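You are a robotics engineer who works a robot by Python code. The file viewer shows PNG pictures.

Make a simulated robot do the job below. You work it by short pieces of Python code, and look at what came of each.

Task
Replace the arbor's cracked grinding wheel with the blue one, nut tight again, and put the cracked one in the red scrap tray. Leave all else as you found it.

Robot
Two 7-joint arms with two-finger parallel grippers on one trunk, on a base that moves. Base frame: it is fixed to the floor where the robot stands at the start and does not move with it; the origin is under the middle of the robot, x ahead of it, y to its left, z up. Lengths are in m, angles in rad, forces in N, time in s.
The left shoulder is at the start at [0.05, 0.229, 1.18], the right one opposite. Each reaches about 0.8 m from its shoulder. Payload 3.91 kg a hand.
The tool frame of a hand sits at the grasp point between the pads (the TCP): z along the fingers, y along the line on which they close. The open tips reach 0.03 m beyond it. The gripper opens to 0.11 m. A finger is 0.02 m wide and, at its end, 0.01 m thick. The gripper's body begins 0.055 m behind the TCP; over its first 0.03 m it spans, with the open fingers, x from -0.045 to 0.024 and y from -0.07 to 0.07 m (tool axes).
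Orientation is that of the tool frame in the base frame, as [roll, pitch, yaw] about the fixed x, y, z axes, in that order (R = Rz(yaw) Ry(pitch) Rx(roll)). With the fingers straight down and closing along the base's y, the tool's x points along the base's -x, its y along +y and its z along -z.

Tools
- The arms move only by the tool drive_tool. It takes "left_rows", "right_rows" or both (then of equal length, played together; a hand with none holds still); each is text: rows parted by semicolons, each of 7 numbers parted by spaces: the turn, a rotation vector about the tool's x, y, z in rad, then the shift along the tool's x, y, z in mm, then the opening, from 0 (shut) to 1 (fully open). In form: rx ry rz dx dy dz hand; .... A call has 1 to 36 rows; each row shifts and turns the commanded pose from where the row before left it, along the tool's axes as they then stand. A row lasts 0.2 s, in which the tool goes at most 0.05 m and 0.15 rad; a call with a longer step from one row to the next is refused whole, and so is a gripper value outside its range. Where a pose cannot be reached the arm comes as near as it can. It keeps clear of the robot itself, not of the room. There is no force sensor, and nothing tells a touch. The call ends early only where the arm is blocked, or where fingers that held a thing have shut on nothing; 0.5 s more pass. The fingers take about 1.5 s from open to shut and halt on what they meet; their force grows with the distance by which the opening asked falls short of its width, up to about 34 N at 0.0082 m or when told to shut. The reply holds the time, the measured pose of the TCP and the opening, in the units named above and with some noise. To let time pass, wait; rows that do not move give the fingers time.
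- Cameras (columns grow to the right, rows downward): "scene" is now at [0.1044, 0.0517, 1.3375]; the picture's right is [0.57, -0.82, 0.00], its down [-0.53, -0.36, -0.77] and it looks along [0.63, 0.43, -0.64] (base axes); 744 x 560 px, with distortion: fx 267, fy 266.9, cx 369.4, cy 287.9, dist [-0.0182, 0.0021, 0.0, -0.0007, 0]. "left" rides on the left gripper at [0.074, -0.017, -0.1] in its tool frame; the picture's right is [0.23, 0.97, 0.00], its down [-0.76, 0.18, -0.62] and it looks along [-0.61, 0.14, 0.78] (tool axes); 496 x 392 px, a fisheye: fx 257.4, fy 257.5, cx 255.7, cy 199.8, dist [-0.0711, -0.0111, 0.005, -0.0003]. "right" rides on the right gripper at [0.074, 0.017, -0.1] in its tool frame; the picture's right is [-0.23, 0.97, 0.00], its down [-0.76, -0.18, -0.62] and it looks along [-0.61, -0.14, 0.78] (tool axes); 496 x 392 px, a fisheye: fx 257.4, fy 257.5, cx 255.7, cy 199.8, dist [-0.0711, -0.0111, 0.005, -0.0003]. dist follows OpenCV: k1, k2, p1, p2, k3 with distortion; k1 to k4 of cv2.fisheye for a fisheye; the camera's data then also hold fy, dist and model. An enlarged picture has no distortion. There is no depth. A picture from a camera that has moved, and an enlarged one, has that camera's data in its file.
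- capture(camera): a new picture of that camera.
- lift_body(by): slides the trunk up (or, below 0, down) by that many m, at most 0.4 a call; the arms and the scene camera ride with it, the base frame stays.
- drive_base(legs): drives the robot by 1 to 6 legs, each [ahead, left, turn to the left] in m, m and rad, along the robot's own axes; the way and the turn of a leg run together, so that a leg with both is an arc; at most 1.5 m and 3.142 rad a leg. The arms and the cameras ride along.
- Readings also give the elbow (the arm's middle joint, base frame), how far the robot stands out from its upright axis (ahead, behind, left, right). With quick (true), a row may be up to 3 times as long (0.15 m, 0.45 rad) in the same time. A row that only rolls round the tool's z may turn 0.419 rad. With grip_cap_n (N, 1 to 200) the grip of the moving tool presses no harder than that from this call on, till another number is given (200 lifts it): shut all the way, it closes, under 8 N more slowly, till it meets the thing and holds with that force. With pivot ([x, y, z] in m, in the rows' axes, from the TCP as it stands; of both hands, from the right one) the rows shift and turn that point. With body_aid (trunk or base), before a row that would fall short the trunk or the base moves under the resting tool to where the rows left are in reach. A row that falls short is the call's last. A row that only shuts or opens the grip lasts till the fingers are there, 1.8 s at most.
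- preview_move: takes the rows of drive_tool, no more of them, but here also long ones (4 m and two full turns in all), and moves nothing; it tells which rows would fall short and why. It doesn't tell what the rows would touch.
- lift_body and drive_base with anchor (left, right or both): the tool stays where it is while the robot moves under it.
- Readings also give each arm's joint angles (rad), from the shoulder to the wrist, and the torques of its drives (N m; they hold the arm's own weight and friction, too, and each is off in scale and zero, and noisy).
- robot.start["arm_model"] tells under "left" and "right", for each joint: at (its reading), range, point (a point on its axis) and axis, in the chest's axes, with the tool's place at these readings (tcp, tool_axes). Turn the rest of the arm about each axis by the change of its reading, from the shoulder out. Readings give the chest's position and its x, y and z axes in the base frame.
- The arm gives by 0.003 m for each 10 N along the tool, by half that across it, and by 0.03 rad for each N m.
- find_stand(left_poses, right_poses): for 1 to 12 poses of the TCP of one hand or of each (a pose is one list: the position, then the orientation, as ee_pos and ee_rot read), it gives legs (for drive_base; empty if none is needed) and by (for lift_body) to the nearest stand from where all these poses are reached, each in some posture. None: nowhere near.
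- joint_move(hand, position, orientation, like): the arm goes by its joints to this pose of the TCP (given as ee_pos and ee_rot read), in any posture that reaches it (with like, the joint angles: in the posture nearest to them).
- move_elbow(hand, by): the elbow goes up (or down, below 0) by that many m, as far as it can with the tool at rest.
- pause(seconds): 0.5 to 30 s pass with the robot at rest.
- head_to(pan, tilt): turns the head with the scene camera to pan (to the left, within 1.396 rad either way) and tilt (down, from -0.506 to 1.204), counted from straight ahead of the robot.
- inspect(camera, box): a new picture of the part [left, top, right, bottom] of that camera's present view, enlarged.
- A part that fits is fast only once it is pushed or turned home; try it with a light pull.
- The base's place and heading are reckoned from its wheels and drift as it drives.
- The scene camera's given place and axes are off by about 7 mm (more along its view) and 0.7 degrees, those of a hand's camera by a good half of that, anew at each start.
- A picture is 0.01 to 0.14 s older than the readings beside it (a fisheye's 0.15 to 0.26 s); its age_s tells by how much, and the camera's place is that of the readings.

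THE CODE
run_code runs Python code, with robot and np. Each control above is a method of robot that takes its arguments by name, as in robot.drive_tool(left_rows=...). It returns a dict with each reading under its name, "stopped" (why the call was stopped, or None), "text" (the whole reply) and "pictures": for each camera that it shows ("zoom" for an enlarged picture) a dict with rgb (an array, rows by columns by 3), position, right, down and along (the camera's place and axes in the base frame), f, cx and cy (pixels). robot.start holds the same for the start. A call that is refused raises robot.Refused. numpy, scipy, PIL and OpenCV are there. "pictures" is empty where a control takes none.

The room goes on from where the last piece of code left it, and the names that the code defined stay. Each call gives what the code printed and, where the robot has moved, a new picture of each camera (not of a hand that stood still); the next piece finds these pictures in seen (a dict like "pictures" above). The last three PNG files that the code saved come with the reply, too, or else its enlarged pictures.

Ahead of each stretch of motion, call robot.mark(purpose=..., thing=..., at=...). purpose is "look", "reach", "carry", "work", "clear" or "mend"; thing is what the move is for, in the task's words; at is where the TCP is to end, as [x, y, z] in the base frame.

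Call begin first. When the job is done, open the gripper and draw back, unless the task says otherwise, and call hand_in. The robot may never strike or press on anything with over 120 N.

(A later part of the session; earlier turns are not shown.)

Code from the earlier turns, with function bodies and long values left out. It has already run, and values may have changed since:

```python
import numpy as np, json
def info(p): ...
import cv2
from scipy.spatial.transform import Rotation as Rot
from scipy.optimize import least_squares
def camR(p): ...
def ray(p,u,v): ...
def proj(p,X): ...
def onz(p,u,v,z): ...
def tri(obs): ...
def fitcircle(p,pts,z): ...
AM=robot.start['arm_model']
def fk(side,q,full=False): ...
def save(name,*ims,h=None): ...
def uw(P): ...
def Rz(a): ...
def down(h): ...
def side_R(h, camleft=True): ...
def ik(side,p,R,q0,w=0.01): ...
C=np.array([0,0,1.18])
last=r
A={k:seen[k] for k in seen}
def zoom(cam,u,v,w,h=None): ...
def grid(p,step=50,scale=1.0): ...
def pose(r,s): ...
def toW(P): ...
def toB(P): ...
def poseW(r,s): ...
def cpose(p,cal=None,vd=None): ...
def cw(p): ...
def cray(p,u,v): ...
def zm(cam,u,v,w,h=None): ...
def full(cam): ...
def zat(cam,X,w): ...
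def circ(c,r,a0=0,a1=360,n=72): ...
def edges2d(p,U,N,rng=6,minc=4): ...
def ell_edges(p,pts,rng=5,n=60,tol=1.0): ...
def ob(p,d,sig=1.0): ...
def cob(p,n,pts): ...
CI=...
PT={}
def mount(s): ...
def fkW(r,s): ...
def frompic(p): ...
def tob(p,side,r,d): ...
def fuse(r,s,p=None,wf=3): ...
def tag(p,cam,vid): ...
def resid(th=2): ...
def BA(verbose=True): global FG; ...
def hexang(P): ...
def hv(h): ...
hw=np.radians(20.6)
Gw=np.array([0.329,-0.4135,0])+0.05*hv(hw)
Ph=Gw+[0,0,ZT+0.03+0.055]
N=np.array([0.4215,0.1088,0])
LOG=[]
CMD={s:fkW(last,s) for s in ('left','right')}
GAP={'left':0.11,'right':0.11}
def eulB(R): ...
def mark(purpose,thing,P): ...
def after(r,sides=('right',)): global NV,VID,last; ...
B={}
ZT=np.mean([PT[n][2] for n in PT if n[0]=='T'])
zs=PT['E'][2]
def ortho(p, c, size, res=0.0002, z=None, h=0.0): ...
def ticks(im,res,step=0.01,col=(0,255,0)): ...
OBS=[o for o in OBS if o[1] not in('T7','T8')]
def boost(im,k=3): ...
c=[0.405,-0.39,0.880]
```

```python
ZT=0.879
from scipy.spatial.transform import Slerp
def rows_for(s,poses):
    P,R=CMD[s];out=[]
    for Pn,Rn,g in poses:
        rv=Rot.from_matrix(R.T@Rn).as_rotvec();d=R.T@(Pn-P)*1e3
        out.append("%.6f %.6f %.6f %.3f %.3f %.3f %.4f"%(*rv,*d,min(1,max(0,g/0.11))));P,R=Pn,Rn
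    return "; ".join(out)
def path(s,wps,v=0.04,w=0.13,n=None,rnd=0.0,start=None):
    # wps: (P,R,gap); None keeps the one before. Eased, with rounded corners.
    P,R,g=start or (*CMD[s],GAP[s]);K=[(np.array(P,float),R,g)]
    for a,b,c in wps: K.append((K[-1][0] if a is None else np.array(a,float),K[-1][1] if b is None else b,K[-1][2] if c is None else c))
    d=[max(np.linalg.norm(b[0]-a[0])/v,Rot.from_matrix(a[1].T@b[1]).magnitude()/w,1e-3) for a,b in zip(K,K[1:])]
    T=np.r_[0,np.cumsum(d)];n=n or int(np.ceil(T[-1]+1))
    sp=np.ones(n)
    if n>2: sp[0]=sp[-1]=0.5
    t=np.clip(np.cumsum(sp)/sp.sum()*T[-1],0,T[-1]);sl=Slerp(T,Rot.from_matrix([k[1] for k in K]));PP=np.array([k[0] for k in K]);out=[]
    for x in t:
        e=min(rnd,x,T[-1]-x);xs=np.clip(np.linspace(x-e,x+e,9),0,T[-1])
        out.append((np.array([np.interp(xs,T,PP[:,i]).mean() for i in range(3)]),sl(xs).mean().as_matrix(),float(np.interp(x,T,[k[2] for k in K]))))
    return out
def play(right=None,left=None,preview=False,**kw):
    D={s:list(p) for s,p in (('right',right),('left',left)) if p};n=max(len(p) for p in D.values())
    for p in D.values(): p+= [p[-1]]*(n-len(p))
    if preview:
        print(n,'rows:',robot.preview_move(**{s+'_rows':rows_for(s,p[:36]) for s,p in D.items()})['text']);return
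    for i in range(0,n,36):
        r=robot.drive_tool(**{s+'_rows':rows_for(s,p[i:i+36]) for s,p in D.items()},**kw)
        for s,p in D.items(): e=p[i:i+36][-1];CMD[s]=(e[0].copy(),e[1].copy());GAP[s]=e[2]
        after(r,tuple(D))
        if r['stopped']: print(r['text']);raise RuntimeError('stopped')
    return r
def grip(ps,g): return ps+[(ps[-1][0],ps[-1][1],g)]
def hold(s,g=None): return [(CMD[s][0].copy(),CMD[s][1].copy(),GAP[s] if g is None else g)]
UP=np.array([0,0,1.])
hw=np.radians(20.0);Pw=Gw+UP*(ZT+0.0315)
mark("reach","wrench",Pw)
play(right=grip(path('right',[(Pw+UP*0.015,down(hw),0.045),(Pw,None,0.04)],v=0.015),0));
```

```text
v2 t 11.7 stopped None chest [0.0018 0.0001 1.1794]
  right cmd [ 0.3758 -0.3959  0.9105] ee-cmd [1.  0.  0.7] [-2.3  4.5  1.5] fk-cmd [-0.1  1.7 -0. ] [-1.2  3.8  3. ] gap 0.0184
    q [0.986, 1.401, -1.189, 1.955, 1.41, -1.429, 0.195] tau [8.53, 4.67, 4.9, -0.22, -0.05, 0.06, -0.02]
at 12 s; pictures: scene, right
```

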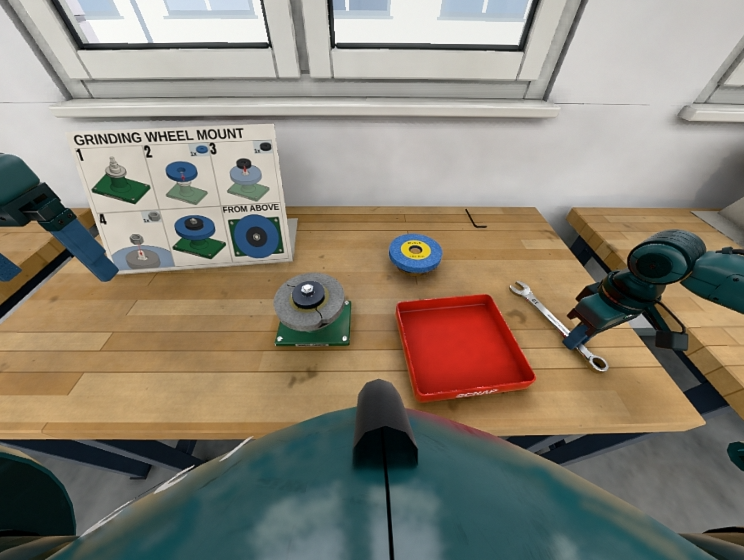

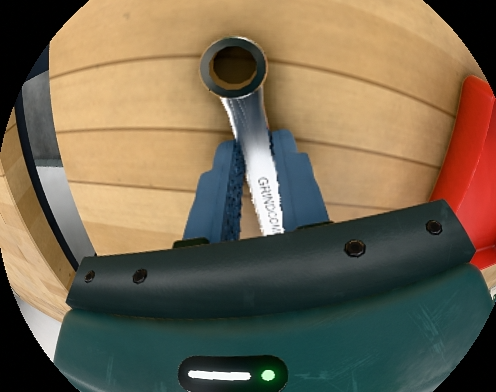

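```python
B['head']=zat('scene',[0.515,-0.34,0.889],44)
B['inhand']=zm('right',245,105,150)
c=[0.516,-0.339,0.8895]
save('a.png',B['head'],ticks(ortho(B['head'],c,0.056,0.0001,h=hw),0.0001,0.005),B['inhand'])
```

```text
at 12 s; pictures: a.png
```

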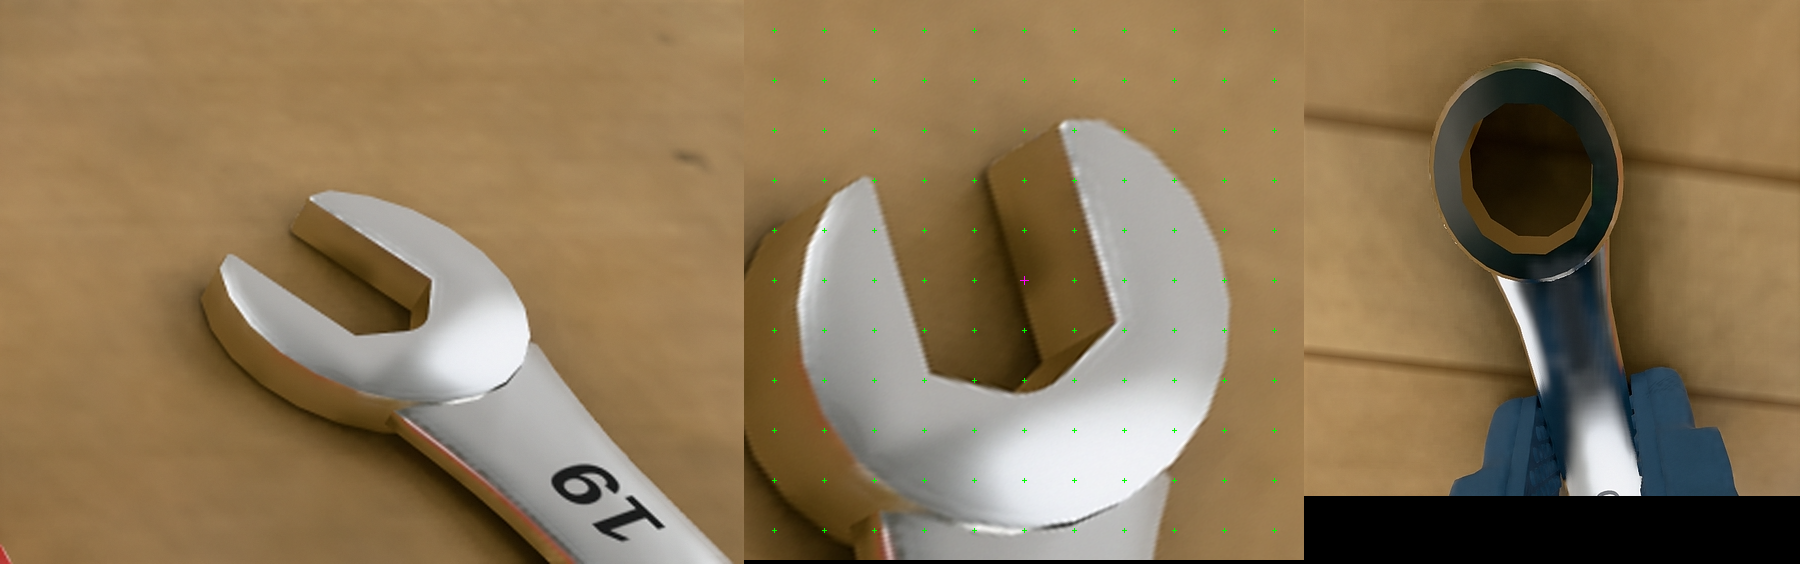

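```python
HC=np.array([-0.152,0.003,0.0275]);JO=np.radians(15.5)
def wr_pose(jaw,back=0.0,z=0.9805,lat=0.0):
    R=down(jaw-JO);return N*[1,1,0]+UP*z-back*hv(jaw)+lat*hv(jaw+np.pi/2)-R@HC,R
J=np.radians(120)
P1,R1=wr_pose(J,0.03,0.985);P0_,_=wr_pose(J,0.075,1.0)
ps=path('right',[(Pw+UP*0.07,None,0),(Pw+[0.02,0.07,0.12],down(np.radians(45)),0),(P0_,down(np.radians(100)),0),(P1,R1,0)],v=0.035,w=0.12,rnd=0.8)
play(right=ps,preview=True)
mark("carry","wrench",P1)
play(right=ps)
def look_nut(ws=50,wl=44,X=None):
    X=N*[1,1,0]+UP*0.982 if X is None else X
    return zat('scene',X,ws),zat('left',X,wl)
s_,l_=look_nut(56,44,N+[0.007,-0.013,0.984]);save('a.png',s_,l_)
```

```text
16 rows: every row is in reach
v3 t 15.4 stopped None chest [0.0019 0.0001 1.1791]
  right cmd [ 0.4775 -0.0636  1.0125] ee-cmd [-0.9 -0.1 -0.7] [-2.3  1.  -1.3] fk-cmd [-2.   0.4 -0.6] [-2.9 -0.7 -0.6] gap 0.0184
    q [1.459, 0.387, -1.353, 1.583, 1.466, -1.749, -0.648] tau [15.5, 0.83, 5.64, 0.17, 0.15, 0.24, 0.05]
at 15 s; pictures: scene, right, a.png
```

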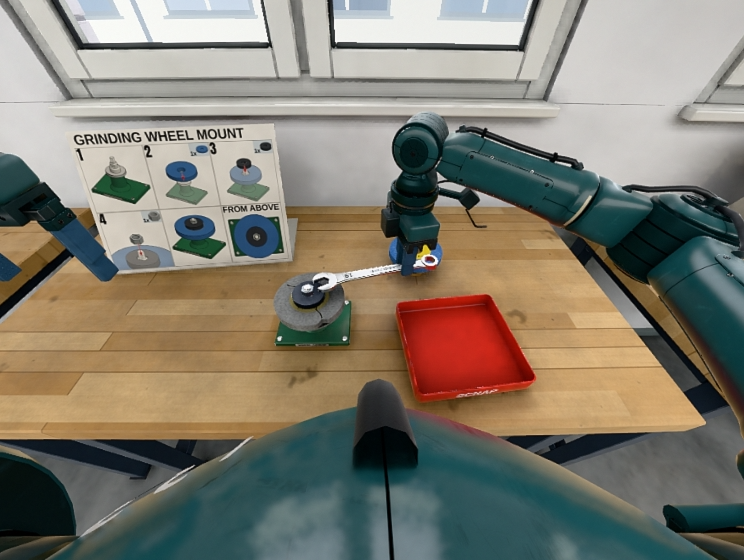

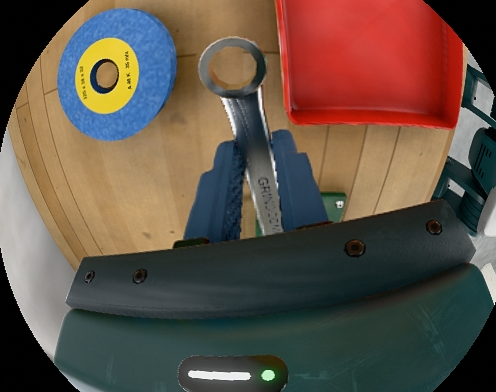

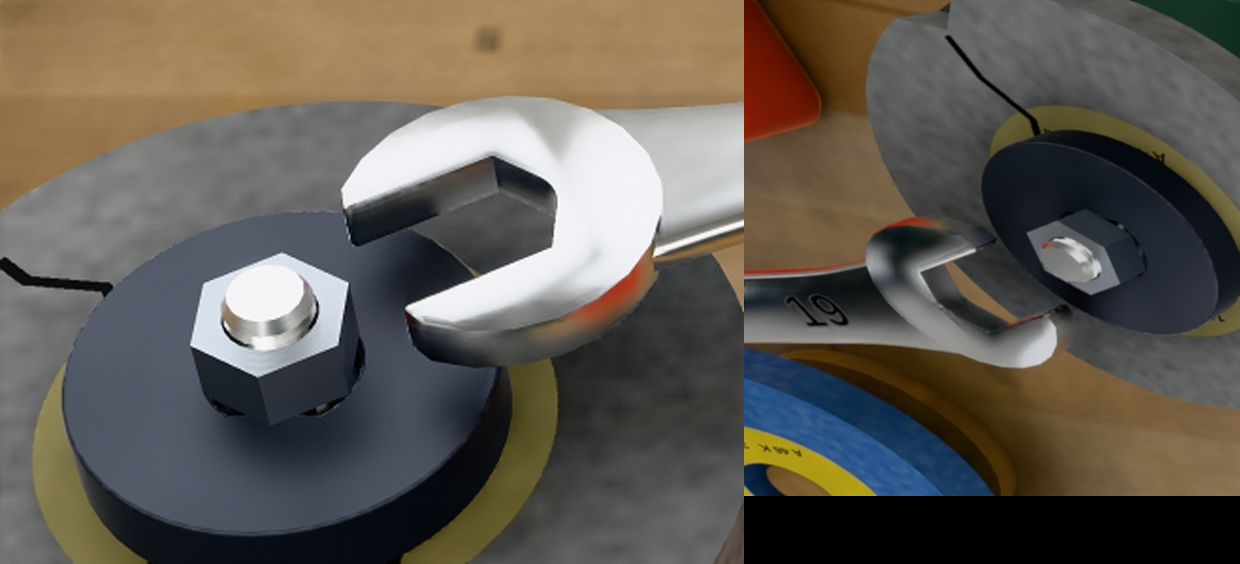

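```python
def tri2(*o): return tri([(cw(p),u,v) for p,u,v in o])
N=np.array([*hexang([PT['n%d'%i] for i in range(6)])[0],0]);print(N,np.mean([PT['n%d'%i][2] for i in range(6)]))
def jf(X,J): d=X-N;return np.array([d@hv(J),d@hv(J+np.pi/2),X[2]])
for n,a,b in [('rootR',(494,155),(977-744,335)),('tipR',(347,207),(1056-744,316)),('rootL',(552,247),(919-744,272)),('tipL',(410,304),(974-744,250))]:
    X,e=tri2((s_,*a),(l_,*b));print(n,jf(X,J),e)
B['rblue']=zm('right',116,74,150)
c=N-0.018*hv(J)+UP*0.989
save('a.png',*[ticks(ortho(p,c,0.07,0.0001,h=J),0.0001,0.005) for p in (s_,l_)]);save('b.png',B['rblue'])
```

```text
[0.4219 0.109  0.    ] 0.9844154018167494
rootR [-0.0362 -0.0072  0.9927] [0.0021, 0.0021]
tipR [-0.0158 -0.0104  0.9886] [0.0009, 0.0009]
rootL [-0.0362  0.0111  0.9907] [0.0015, 0.0015]
tipL [-0.0161  0.0113  0.9905] [0.0013, 0.0013]
at 15 s; pictures: a.png, b.png
```

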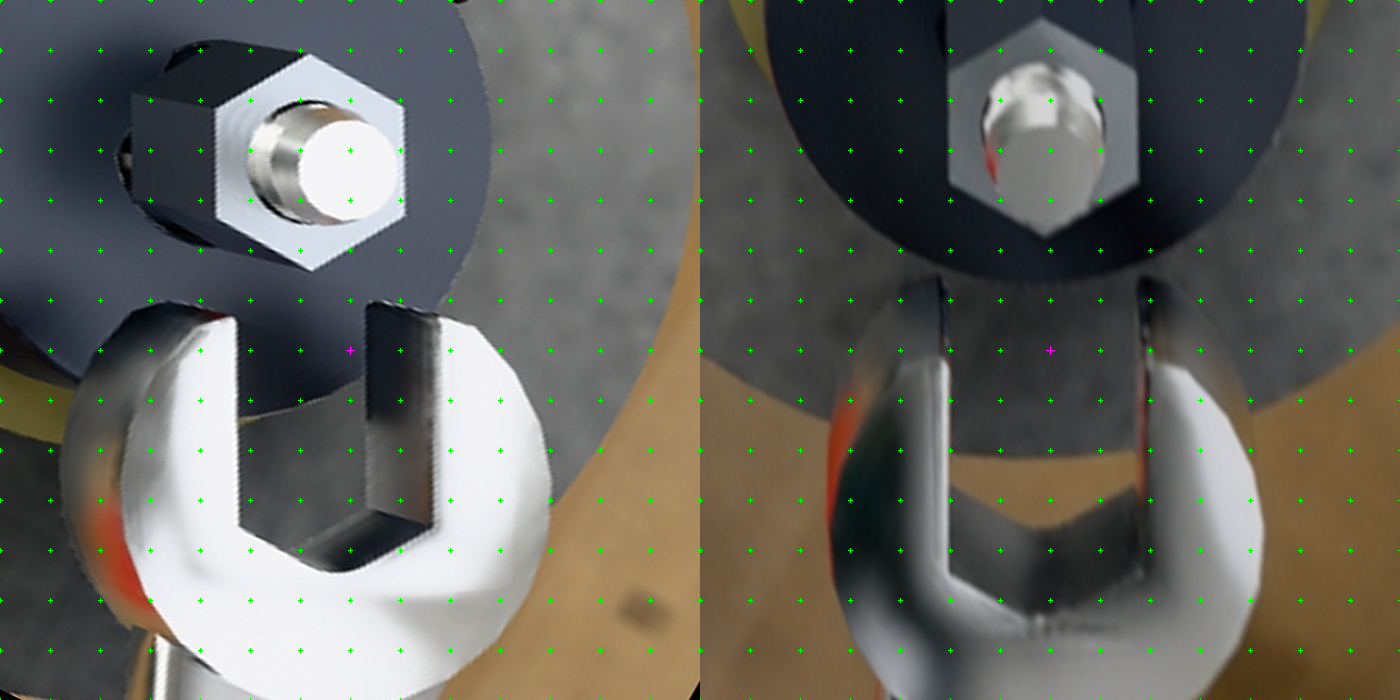

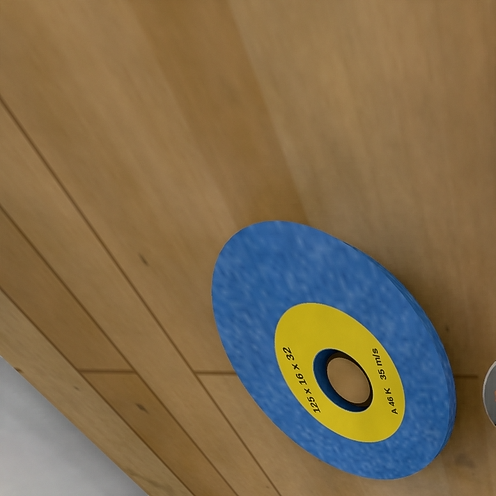

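```python
print(s_['age_s'],l_['age_s'])
after(robot.pause(seconds=0.5))
s_,l_=look_nut(56,44,N+[0.007,-0.013,0.984])
save('a.png',*[ticks(ortho(p,c,0.07,0.0001,h=J),0.0001,0.005) for p in (s_,l_)])
B['rblue']=zm('right',116,74,135)
def auto_circ(p,n,rng=8,a0=0,a1=360,c=None):
    c=CI[n] if c is None else c
    U=proj(cw(p),circ(c[:3],c[3],a0,a1,60));U2=proj(cw(p),circ(c[:3],c[3]*1.01,a0,a1,60));Nn=U2-U;Nn/=np.linalg.norm(Nn,axis=1)[:,None]
    return edges2d(p,U,Nn,rng)
for n in ('bl','bb'):
    e=auto_circ(B['rblue'],n);print(n,len(e),fitcircle(cw(B['rblue']),e,CI[n][2]));cob(B['rblue'],n,e)
```

```text
0.044 0.249
v4 t 15.9 stopped None chest [0.0019 0.     1.1791]
  right cmd [ 0.4775 -0.0636  1.0125] ee-cmd [-1.2 -0.2 -0.5] [-2.5 -2.3 -4.3] fk-cmd [-1.5 -0.3 -0. ] [-1.3 -1.4 -4.7] gap 0.0184
    q [1.459, 0.389, -1.351, 1.583, 1.466, -1.749, -0.646] tau [16.46, 0.31, 5.57, 0.03, 0.06, 0.15, -0.05]
bl 60 (array([ 0.6043, -0.1097]), np.float64(0.03506140784123126), np.float64(0.0006782888254603622))
bb 60 (array([ 0.6045, -0.1096]), np.float64(0.016240102286880984), np.float64(6.271080347887733e-05))
at 16 s; pictures: scene, a.png
```

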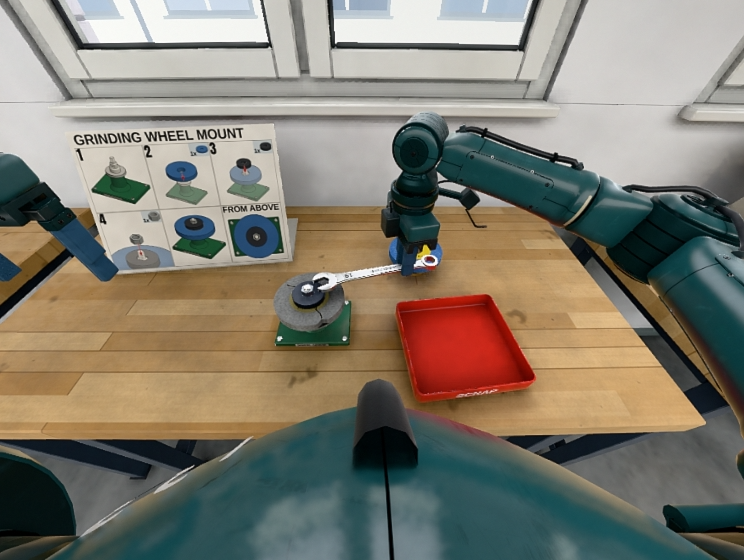

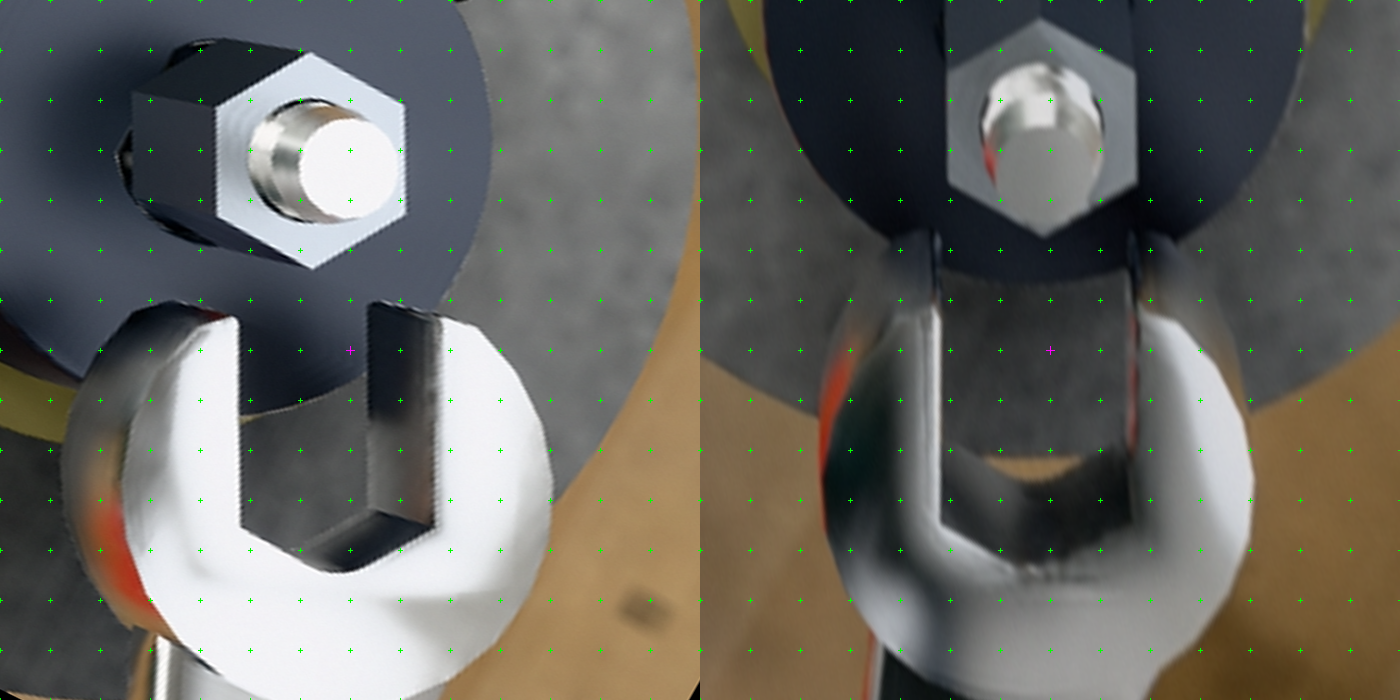

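```python
P,R=CMD['right']
HC=R.T@(N-0.0288*hv(J)+0.00065*hv(J+np.pi/2)+UP*0.9845-P);print(HC)
def still(ps,n=1): return ps+[ps[-1]]*n
mark("work","nut",wr_pose(J)[0])
play(right=still([(*wr_pose(J,0.025,0.9815),0),(*wr_pose(J,0.021),0),(*wr_pose(J,0.018),0),(*wr_pose(J,0.0155),0)]))
def show_nut(J,size=0.06,back=0.006,z=0.9844):
    global s_,l_
    c=N-back*hv(J)+UP*z;s_,l_=look_nut(56,44,c)
    save('a.png',*[ticks(ortho(p,c,size,0.0001,h=J),0.0001,0.005) for p in (s_,l_)])
show_nut(J,back=0.01)
```

```text
[-0.1531  0.0035  0.028 ]
v5 t 17.2 stopped None chest [ 0.0019 -0.0001  1.1791]
  right cmd [ 0.4714 -0.0517  1.0085] ee-cmd [-1.4 -0.3 -0.7] [-2.1  0.1 -2.3] fk-cmd [-1.8  0.8 -1.3] [-2.2  1.  -0.5] gap 0.0184
    q [1.45, 0.36, -1.358, 1.587, 1.459, -1.744, -0.618] tau [16.03, 0.62, 5.88, -0.28, -0.01, 0.29, 0.03]
at 17 s; pictures: scene, right, a.png
```

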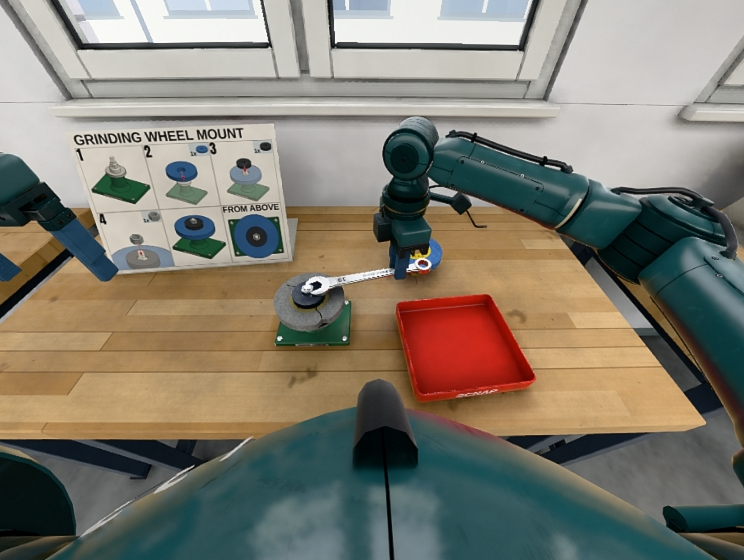

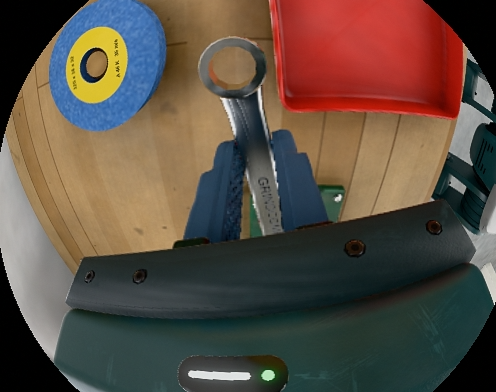

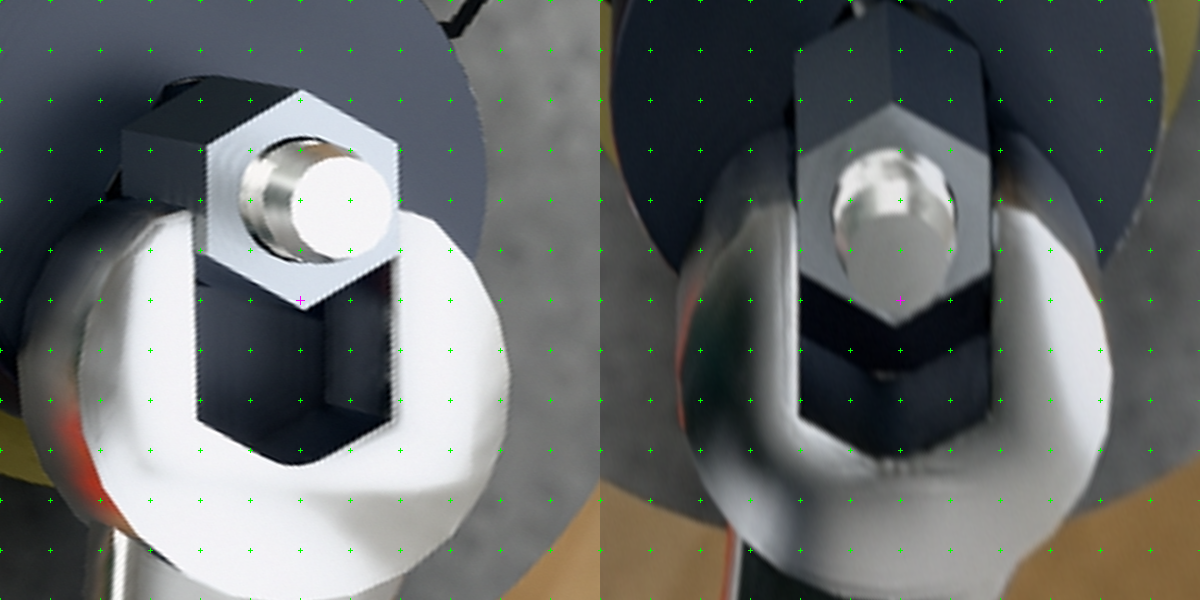

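```python
def jac(s,q):
    T=fk(s,q);Jm=np.zeros((6,7))
    for i in range(7):
        d=np.zeros(7);d[i]=1e-5;T2=fk(s,q+d);Jm[:3,i]=(T2[:3,3]-T[:3,3])/1e-5;Jm[3:,i]=Rot.from_matrix(T2[:3,:3]@np.linalg.inv(T[:3,:3])).as_rotvec()/1e-5
    return Jm
def gfeat(s,q):
    def h(q):
        T,p=fk(s,q,True);return np.array([p[3][2],p[5][2],T[2,3]])
    return np.array([(h(q+1e-5*np.eye(7)[i])-h(q))/1e-5 for i in range(7)])*9.81
free=[('right',robot.start),('left',robot.start)]+[('right',l[1]) for l in LOG[:2]]
Ag=np.vstack([gfeat(s,np.array(r[s+'_joint angles'])) for s,r in free]);bg=np.concatenate([r[s+'_joint torques'] for s,r in free]);MG=np.linalg.lstsq(Ag,bg,rcond=None)[0];print(MG,np.std(Ag@MG-bg))
def load(s,ref,r=None):
    r=r or last;q=np.array(r[s+'_joint angles']);res=lambda r:np.array(r[s+'_joint torques'])-gfeat(s,np.array(r[s+'_joint angles']))@MG
    w=1/np.array([.4,.4,.25,.25,.07,.07,.05]);Jm=jac(s,q).T*w[:,None]
    F=np.linalg.solve(Jm.T@Jm+np.diag(1/np.array([50,50,50,3,3,3.])**2),Jm.T@((res(r)-res(ref))*w));print('  hand pushes with',F[:3].round(1),'N',F[3:].round(2),'Nm');return F
ref=last
def arc(a0,a1,n,back=0.0008,z0=0.9805,z1=0.9805): return [(*wr_pose(np.radians(a),back,z),0) for a,z in zip(np.linspace(a0,a1,n+1)[1:],np.linspace(z0,z1,n+1)[1:])]
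mark("work","nut",wr_pose(np.radians(124))[0])
play(right=[(*wr_pose(J,b),0) for b in (0.010,0.004,0.0008)]+arc(120,124,3))
load('right',ref);show_nut(J)
```

```text
[  2.3267  26.5107 -24.7032] 0.6313368547459046
v6 t 18.7 stopped None chest [ 0.0007 -0.0012  1.18  ]
  right cmd [ 0.4742 -0.0357  1.0085] ee-cmd [-1.7 -0.4 -0.8] [  1.4   5.3 -11.1] fk-cmd [-3.1  0.2 -0.7] [ -0.4   6.  -11.5] gap 0.0184
    q [1.454, 0.312, -1.36, 1.545, 1.459, -1.744, -0.67] tau [17.55, -0.07, 6.59, -0.51, -0.84, 1.22, -0.26]
  hand pushes with [4.1 2.6 0.3] N [ 0.14 -0.16  0.29] Nm
at 19 s; pictures: scene, right, a.png
```

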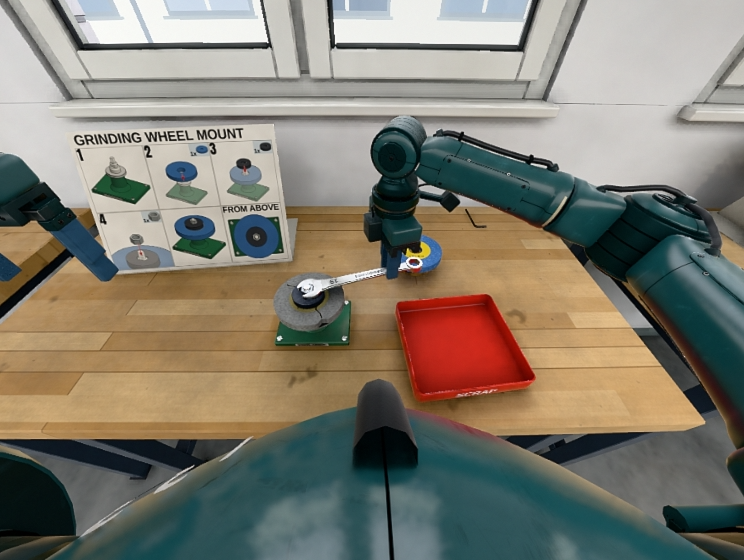

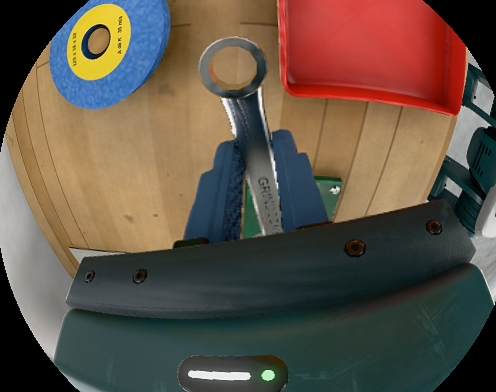

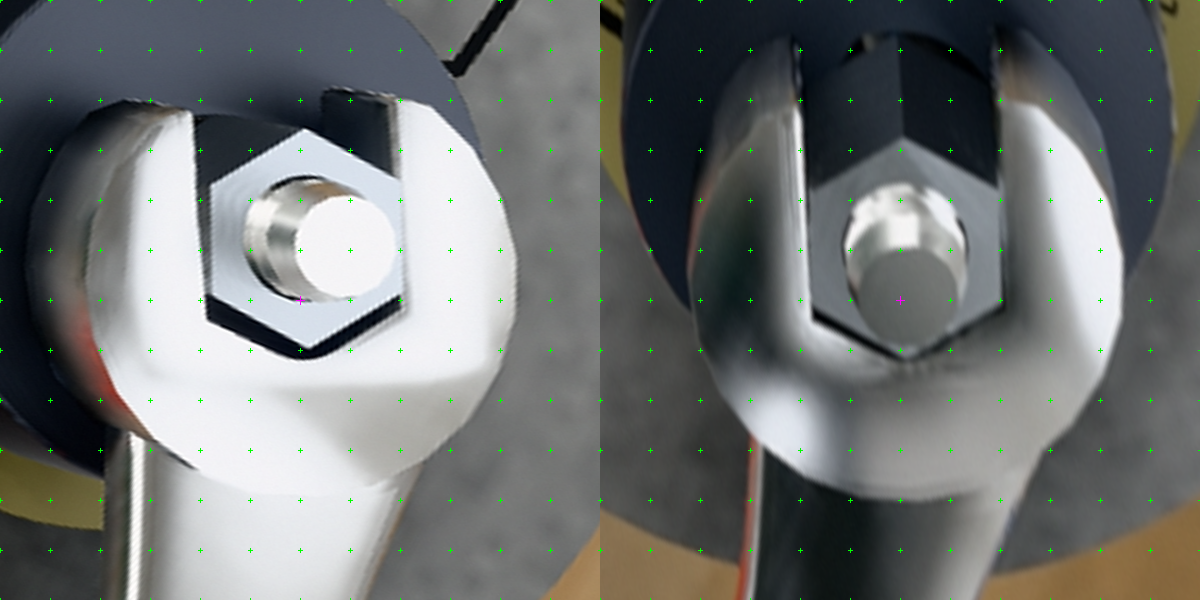

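```python
def torque():
    F=load('right',ref);P,_=fkW(last,'right');t=np.cross(P-N,F[:3])[2]+F[5];print('  torque on nut %.2f'%t);return t
mark("work","nut",wr_pose(np.radians(129))[0])
play(right=arc(124,129,3));torque();show_nut(J)
```

```text
v7 t 19.8 stopped None chest [ 0.0005 -0.0012  1.18  ]
  right cmd [ 0.4867 -0.0306  1.0085] ee-cmd [-1.4  0.1  0. ] [-0.8  6.8 -9.3] fk-cmd [-2.  -0.1  0. ] [ -1.2   6.7 -10.9] gap 0.0184
    q [1.463, 0.279, -1.363, 1.47, 1.454, -1.74, -0.799] tau [18.15, -0.15, 5.97, -1.17, -1.1, 1.16, -0.23]
  hand pushes with [ 7.8  4.7 -0.2] N [-0.51  0.32  0.26] Nm
  torque on nut 1.64
at 20 s; pictures: scene, right, a.png
```

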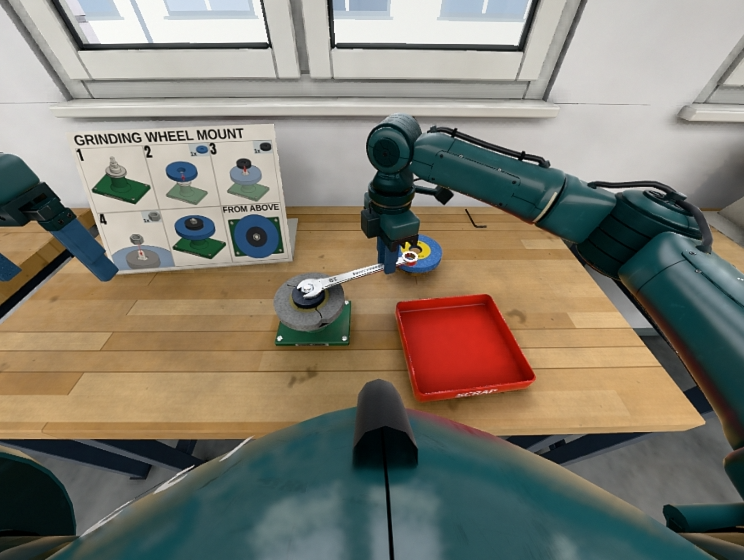

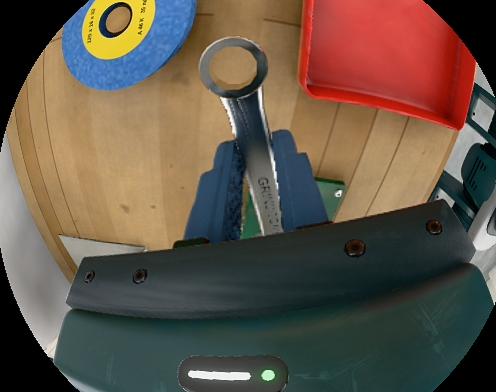

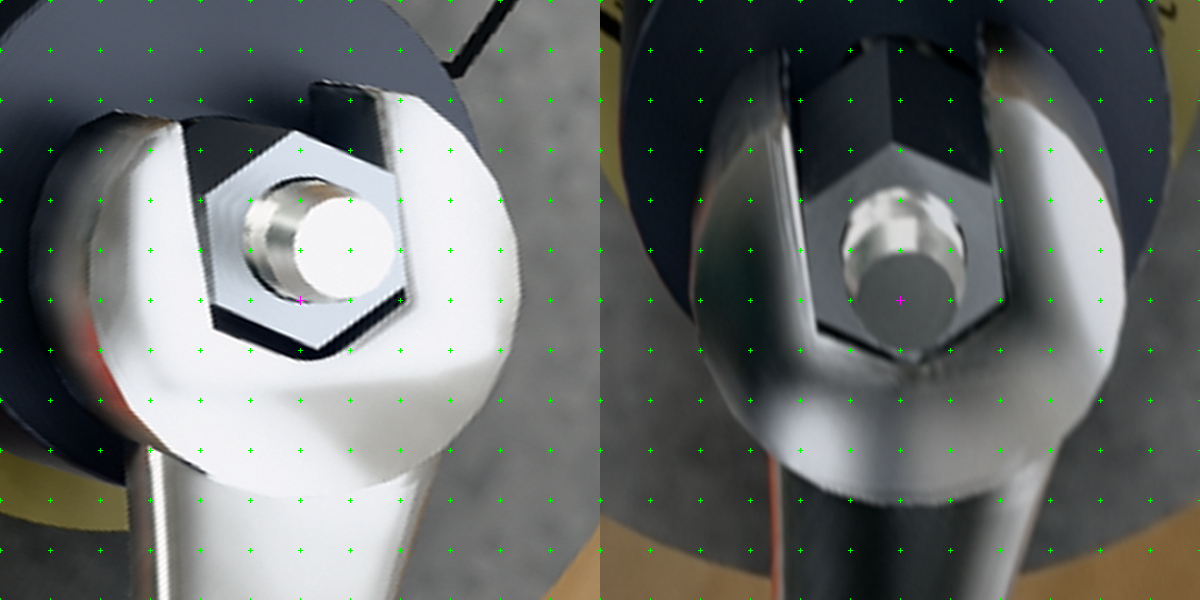

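```python
MG=np.linalg.lstsq(np.vstack([Ag,[0,0,10]]),np.r_[bg,3],rcond=None)[0];print(MG)
ps=arc(129,160,7,z1=0.9807);play(right=ps,preview=True)
mark("work","nut",ps[-1][0])
play(right=ps);torque();show_nut(np.radians(160))
```

```text
[2.3159 1.5289 0.2999]
7 rows: every row is in reach
v8 t 21.5 stopped None chest [ 0.0006 -0.0004  1.1794]
  right cmd [0.5493 0.0227 1.0087] ee-cmd [-0.2 -0.9  0.2] [-0.4 -3.4 -1.4] fk-cmd [-1.1  0.1  0.1] [ 0.9 -3.8 -0.2] gap 0.0184
    q [1.515, 0.002, -1.389, 0.974, 1.419, -1.686, -1.564] tau [17.1, 0.14, 4.36, 0.2, 0.08, 0.44, 0.18]
  hand pushes with [-2.2 -0.  -1.7] N [ 0.18 -0.42 -0.15] Nm
  torque on nut -0.34
at 22 s; pictures: scene, right, a.png
```

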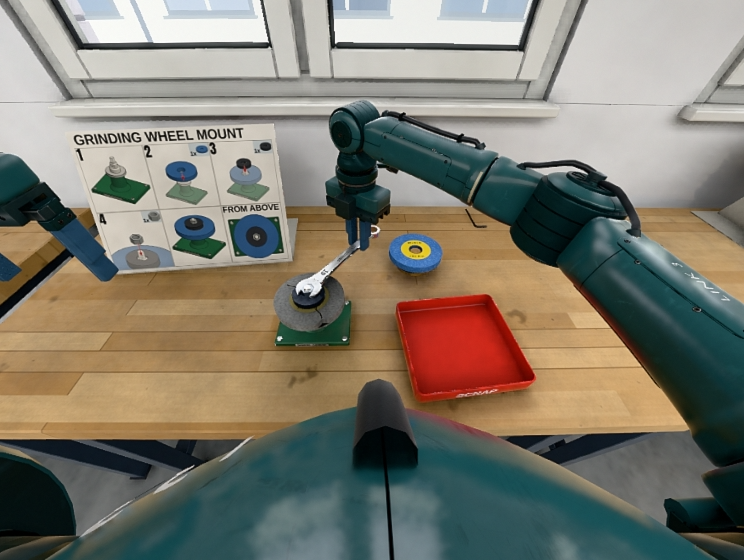

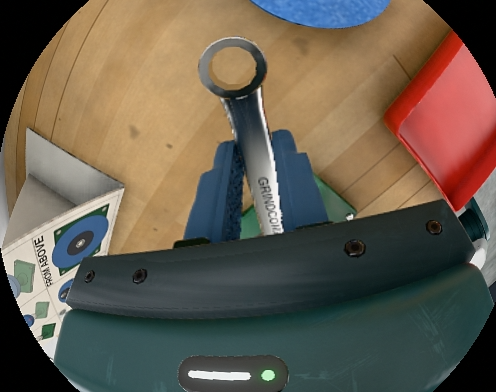

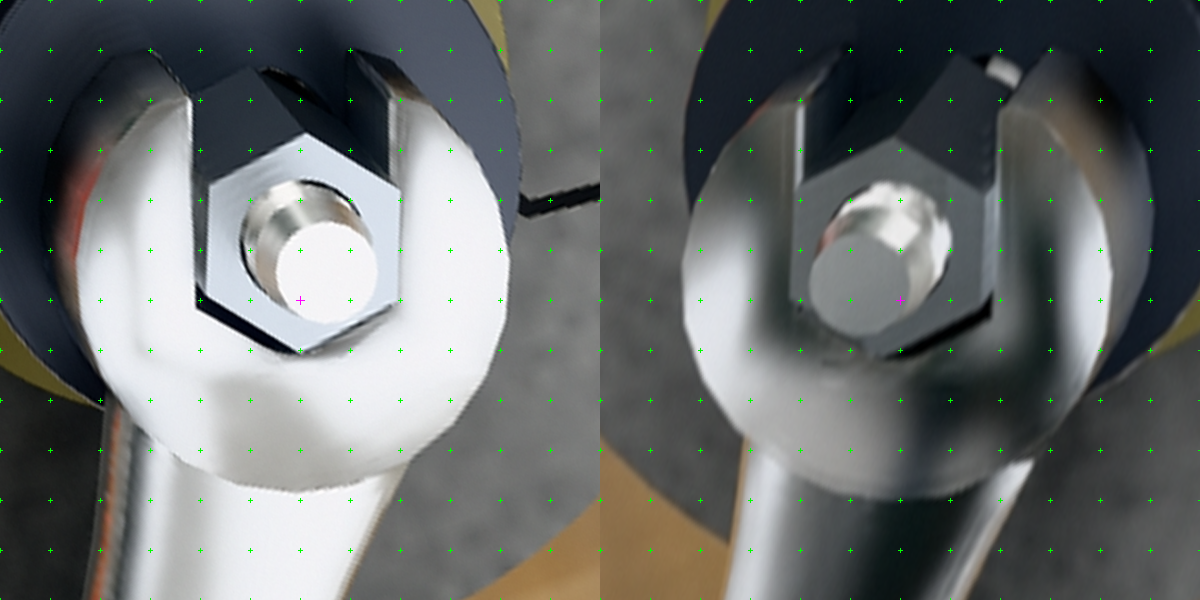

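```python
J=np.radians(160)
Pa,Ra=wr_pose(J,0.008,0.9995)
pr=[(*wr_pose(J,0.002,0.985),0),(Pa,Ra,0)]
pr+=path('right',[(Pa+[-0.02,-0.06,0.012],down(np.radians(130)),0),(Pw+[0.02,0.06,0.10],down(np.radians(35)),0),(Pw+UP*0.045,down(hw),0),(Pw+UP*0.008,None,0)],v=0.04,w=0.135,rnd=0.8,start=pr[-1])
pr+=[(Pw+UP*0.0025,down(hw),0),(Pw+UP*0.0005,down(hw),0)]
hn=np.radians(-21.5);Pn=N+UP*1.0065
pl=hold('left')*9+path('left',[(Pn+[-0.01,0.03,0.07],down(hn),0.045),(Pn+UP*0.02,None,0.04)],v=0.035,rnd=1)
play(right=pr,left=pl,preview=True);print(len(pr),len(pl))
mark("carry","wrench",Pw)
play(right=pr,left=pl)
```

```text
23 rows: left hand would fall short: row 19 (row 19: joint 1, 2 at its end (1 is at the shoulder); short by 0.007 m and 0.0 rad; another posture of the arm reaches the last pose; with body_aid the robot looks for a place from which the rows are in reach)
23 19
v9 t 25.9 stopped None chest [ 0.0009 -0.0002  1.1794]
  right cmd [ 0.3758 -0.3959  0.911 ] ee-cmd [ 5.5 15.7 56.1] [-1.3  1.6 73.5] fk-cmd [ 4.5 15.8 56.3] [-1.3  1.4 73.4] gap 0.0184
    q [1.279, 1.398, -1.325, 1.997, 1.508, -1.555, 0.171] tau [9.77, 2.89, 5.6, -0.65, 0.04, 0.17, -0.05]
  left cmd [0.4219 0.109  1.0265] ee-cmd [-1.6  3.1  5.2] [-2.2 -1.3  1.8] fk-cmd [-2.9  5.   5.8] [-0.2 -1.1  0.5] gap 0.0415
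    q [-1.159, 2.56, 1.213, 1.895, 1.861, -1.353, 0.845] tau [12.75, 0.03, 5.19, -1.14, 0.13, 0.07, -0.05]
at 26 s; pictures: scene, right, left
```

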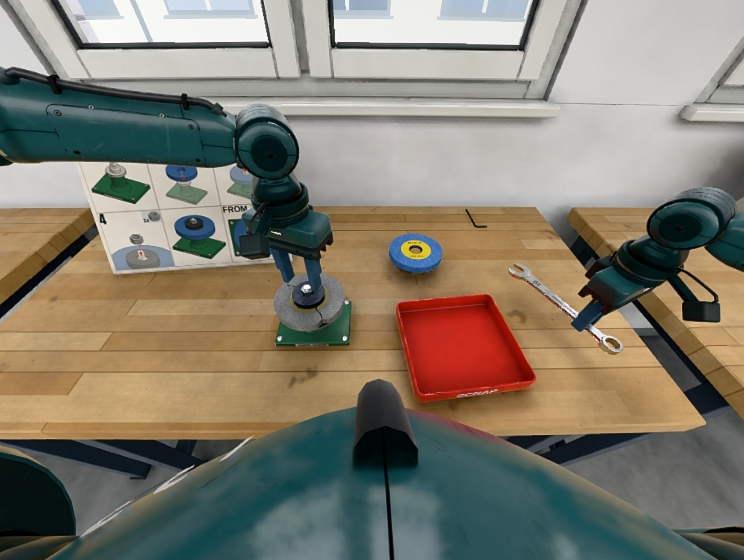

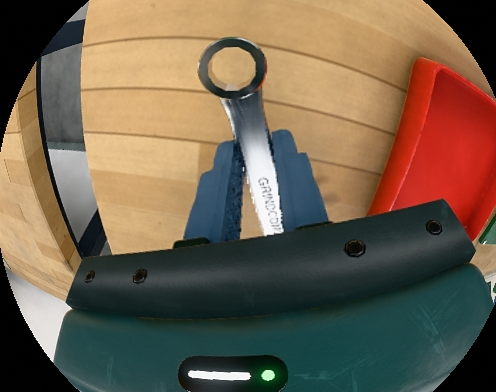

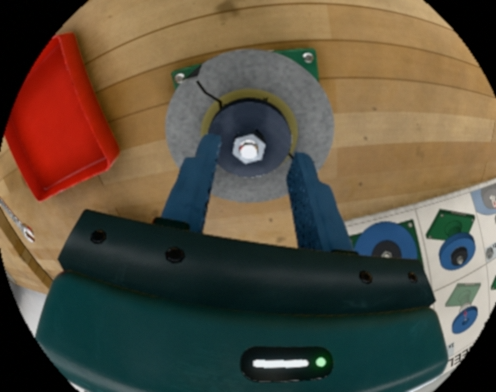

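```python
print(last['text'])
CMD['right']=pr[18][:2];print(poseW(last,'right')[0]-CMD['right'][0])
qn=np.array(last['left_joint angles']);rgL=np.array(AM['left']['range'])
def ikm(side,p,R,q0):
    rg=np.array(AM[side]['range'])
    def f(q):
        T=fk(side,q);m=np.minimum(q-rg[:,0],rg[:,1]-q)
        return np.r_[(T[:3,3]-p)*50,10*Rot.from_matrix(T[:3,:3]@R.T).as_rotvec(),0.3*np.maximum(0,0.5-m),0.003*(q-q0)]
    q=least_squares(f,q0).x;return q,np.minimum(q-rg[:,0],rg[:,1]-q).min()
for dz in (0,-0.05,-0.1):
    for nm,p in [('nut',N+UP*1.006),('flange',N+UP*0.994),('front',(0.31,0.05,0.91)),('left',(0.44,0.28,0.91)),('left2',(0.40,0.36,0.91))]:
        q,m=ikm('left',np.array(p)-C-UP*dz,down(hn),qn);print(dz,nm,q,round(m,3),fk('left',q,True)[1][3]+C+UP*dz)
for q0 in ([1.4,.55,-1.4,1.8,1.5,-1.6,0.8],):
    q,m=ikm('left',N+UP*1.026-C,down(hn),np.array(q0));print(q,m)
    for t in np.linspace(0,1,5): print(fk('left',qn+(q-qn)*t)[:3,3]+C)
```

```text
time_s: 25.9
left_ee_pos: [0.4962, 0.5726, 1.0317]
left_ee_rot: [-3.14, 0.002, -3.088]
left_finger_gap: 0.0415
left_joint angles: [-1.159, 2.56, 1.213, 1.895, 1.861, -1.353, 0.845]
left_joint torques: [12.75, 0.03, 5.19, -1.14, 0.13, 0.07, -0.05]
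left_elbow: [0.2741, 0.7723, 1.2807]
left hand out of reach, approached as far as the arm can: row 19 (row 19: joint 1, 2 at its end (1 is at the shoulder); short by 0.008 m and 0.0 rad)
right_ee_pos: [0.6645, 0.1083, 0.9671]
right_ee_rot: [-3.141, -0.002, -2.292]
right_finger_gap: 0.0184
right_joint angles: [1.279, 1.398, -1.325, 1.997, 1.508, -1.555, 0.171]
right_joint torques: [9.77, 2.89, 5.6, -0.65, 0.04, 0.17, -0.05]
right_elbow: [0.4897, -0.1351, 1.1602]
left joints allow a turn about the tool's z of: [3.84, -2.094]
right joints allow a turn about the tool's z of: [2.793, -3.142]
trunk travel left (down, up): [-0.4, 0.103]
robot x, y, heading: [0.1601, 0.2965, 0.427]
stands out: [0.467, 0.295, 0.45, 0.594]
chest position: [0.1609, 0.2967, 1.1794]
chest axes: [[0.91, 0.4146, -0.0004], [-0.4146, 0.91, -0.0002], [0.0002, 0.0003, 1.0]]
head pan, tilt: [0.002, 0.852]
[ 0.0002 -0.0001 -0.0011]
0 nut [-1.0276  2.6694  0.9608  1.8848  1.9628 -1.1311  0.7987] -0.104 [0.2986 0.3554 1.3167]
0 flange [-1.047   2.677   0.9447  1.8861  1.9418 -1.1055  0.8082] -0.111 [0.3021 0.3534 1.312 ]
0 front [-1.2178  2.8791  0.9463  2.1496  1.5944 -0.9505  1.3947] -0.313 [0.3389 0.2938 1.2739]
0 left [-1.0338  2.3869  0.5497  1.8406  1.8479 -0.8902  0.4096] 0.118 [0.2589 0.4337 1.2845]
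0 left2 [-0.8398  2.1742  0.3171  1.9224  1.7938 -0.8844  0.2449] 0.312 [0.1975 0.4807 1.2867]
-0.05 nut [-0.9554  2.6432  1.0316  1.8625  2.0457 -1.2441  0.7613] -0.078 [0.285  0.3621 1.2835]
-0.05 flange [-0.9714  2.6486  1.0141  1.8703  2.0267 -1.2162  0.7698] -0.083 [0.2881 0.3608 1.2798]
-0.05 front [-1.1003  2.8349  1.0218  2.1825  1.7536 -1.0079  1.3215] -0.269 [0.3227 0.3063 1.2569]
-0.05 left [-0.927   2.3369  0.5997  1.8704  1.8984 -1.0232  0.3818] 0.225 [0.2383 0.4446 1.2506]
-0.05 left2 [-0.7057  2.1057  0.3639  1.9525  1.8273 -1.0578  0.2203] 0.446 [0.1707 0.492  1.2428]
-0.1 nut [-0.8971  2.6284  1.1071  1.8133  2.118  -1.3652  0.7287] -0.063 [0.2735 0.3656 1.2469]
-0.1 flange [-0.9098  2.6308  1.0886  1.8275  2.1018 -1.3355  0.7361] -0.065 [0.276  0.3651 1.2439]
-0.1 front [-0.9951  2.7894  1.1028  2.1855  1.9121 -1.0847  1.2434] -0.224 [0.3041 0.3192 1.2341]
-0.1 left [-0.8426  2.2944  0.6714  1.873   1.9484 -1.1669  0.359 ] 0.271 [0.2206 0.4531 1.211 ]
-0.1 left2 [-0.6521  2.0125  0.5144  1.9552  1.8344 -1.2772  0.2165] 0.5 [0.1497 0.505  1.1818]
[ 1.7763  0.6022 -1.7017  1.8786  1.7279 -1.5072  0.885 ] 0.49988902754380615
[0.419  0.114  1.0323]
[0.4241 0.3894 1.0978]
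[0.3842 0.4194 1.0196]
[0.4238 0.234  0.9922]
[0.4219 0.109  1.026 ]
at 26 s; pictures: none, as the robot has not moved
```

```python
def go(right=None,left=None,**kw):
    D={s:list(p) for s,p in (('right',right),('left',left)) if p};n=max(len(p) for p in D.values())
    for p in D.values(): p+=[p[-1]]*(n-len(p))
    t=robot.preview_move(**{s+'_rows':rows_for(s,p[:36]) for s,p in D.items()})['text']
    if 'every row is in reach' not in t: raise RuntimeError(t)
    return play(right=right,left=left,**kw)
mark("carry","wrench",Pw)
go(right=grip(pr[19:],0.04))
print(poseW(last,'left'),fkW(last,'left'))
B['l_nut']=zat('left',N+UP*0.98,110)
save('a.png',B['l_nut'],ticks(ortho(B['l_nut'],N+UP*0.9846,0.05,0.0001),0.0001,0.005))
hl=np.radians(-60);RL=side_R(hl,False)
Ps=N-0.17*hv(hl)+UP*1.02
for q0 in ([0.3,1.0,-0.9,2.1,1.9,-0.6,0.3],[-0.2,0.8,-0.2,2.1,1.9,-0.6,0.1]):
    qs,m=ikm('left',Ps-C,RL,np.array(q0));print(qs,m)
    for t in np.linspace(0,1,11): T,pts=fk('left',qn+(qs-qn)*t,True);print(round(t,1),T[:3,3]+C,T[:3,2],'elbow',pts[3]+C)
    print(ikm('left',N-0.063*hv(hl)+UP*0.955-C,RL,qs))
```

```text
v10 t 27.2 stopped None chest [ 0.0006 -0.0004  1.1794]
  right cmd [ 0.3758 -0.3959  0.911 ] ee-cmd [-1.1 -1.8 -0.2] [-3.  -2.2 -4.5] fk-cmd [-0.8 -0.6 -0.8] [-4.4 -2.2 -4.1] gap 0.0403
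    q [1.161, 1.417, -1.386, 1.958, 1.424, -1.391, 0.204] tau [8.11, 3.57, 4.55, -0.55, -0.03, 0.15, -0.07]
(array([0.42  , 0.1119, 1.0319]), array([[-0.9311,  0.3648,  0.0013],
       [ 0.3648,  0.9311, -0.0022],
       [-0.002 , -0.0016, -1.    ]])) (array([0.4188, 0.114 , 1.0317]), array([[-0.9309,  0.3652, -0.0002],
       [ 0.3652,  0.9309, -0.0009],
       [-0.0001, -0.0009, -1.    ]]))
[-0.5136  0.6511  0.4712  2.1904  2.2091 -1.0069  0.2889] 0.32290963962058683
0.0 [0.419  0.114  1.0323] [ 0.0011 -0.0002 -1.    ] elbow [0.2996 0.3836 1.2813]
0.1 [0.426  0.172  1.0392] [ 0.0001 -0.0704 -0.9975] elbow [0.2624 0.4323 1.2801]
0.2 [0.4224 0.2229 1.0421] [ 0.0107 -0.1638 -0.9864] elbow [0.219  0.4735 1.2701]
0.3 [0.4111 0.2643 1.0406] [ 0.0371 -0.2757 -0.9605] elbow [0.1719 0.5057 1.251 ]
0.4 [0.3954 0.2945 1.0351] [ 0.0812 -0.3995 -0.9131] elbow [0.1241 0.5276 1.2231]
0.5 [0.3781 0.3126 1.0268] [ 0.1422 -0.5264 -0.8383] elbow [0.078  0.5383 1.1873]
0.6 [0.3622 0.3189 1.0177] [ 0.2163 -0.6466 -0.7315] elbow [0.0363 0.5373 1.1452]
0.7 [0.3494 0.3142 1.0101] [ 0.2974 -0.7498 -0.5911] elbow [0.001  0.5248 1.099 ]
0.8 [0.341  0.3006 1.0066] [ 0.3775 -0.8261 -0.4184] elbow [-0.0262  0.5011  1.0511]
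0.9 [0.337  0.2803 1.0093] [ 0.4478 -0.867  -0.2184] elbow [-0.0442  0.4671  1.0042]
1.0 [0.3369 0.2562 1.02  ] [ 0.4999 -0.8661  0.0001] elbow [-0.0529  0.4241  0.9613]
(array([-0.2489,  0.4774,  0.0531,  2.0642,  1.8802, -0.8852,  0.277 ]), np.float64(0.4490673045048843))
[-0.5298  0.6764  0.4656  2.1904  2.2346 -0.9837  0.2678] 0.3229066734690207
0.0 [0.419  0.114  1.0323] [ 0.0011 -0.0002 -1.    ] elbow [0.2996 0.3836 1.2813]
0.1 [0.4254 0.1708 1.0384] [-0.003  -0.0722 -0.9974] elbow [0.263  0.4317 1.28  ]
0.2 [0.4216 0.2206 1.0408] [ 0.0052 -0.1673 -0.9859] elbow [0.2203 0.4726 1.2702]
0.3 [0.4105 0.2611 1.039 ] [ 0.0298 -0.2809 -0.9593] elbow [0.174  0.5046 1.2516]
0.4 [0.3951 0.2906 1.0336] [ 0.0729 -0.4058 -0.911 ] elbow [0.1267 0.5267 1.2244]
0.5 [0.3782 0.3084 1.0256] [ 0.1334 -0.5333 -0.8353] elbow [0.081  0.5379 1.1896]
0.6 [0.3625 0.3148 1.017 ] [ 0.2077 -0.6534 -0.728 ] elbow [0.0392 0.5378 1.1486]
0.7 [0.3499 0.3108 1.01  ] [ 0.2897 -0.7557 -0.5873] elbow [0.0036 0.5264 1.1034]
0.8 [0.3414 0.298  1.0068] [ 0.3715 -0.8305 -0.4151] elbow [-0.0244  0.5041  1.0564]
0.9 [0.3373 0.2789 1.0096] [ 0.4443 -0.8693 -0.2164] elbow [-0.0437  0.4715  1.0101]
1.0 [0.3369 0.2562 1.02  ] [ 0.4999 -0.8661  0.0001] elbow [-0.0539  0.43    0.9672]
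(array([-0.2502,  0.5042,  0.0368,  2.0642,  1.903 , -0.8591,  0.2656]), np.float64(0.449062656615669))
at 27 s; pictures: scene, right, a.png
```

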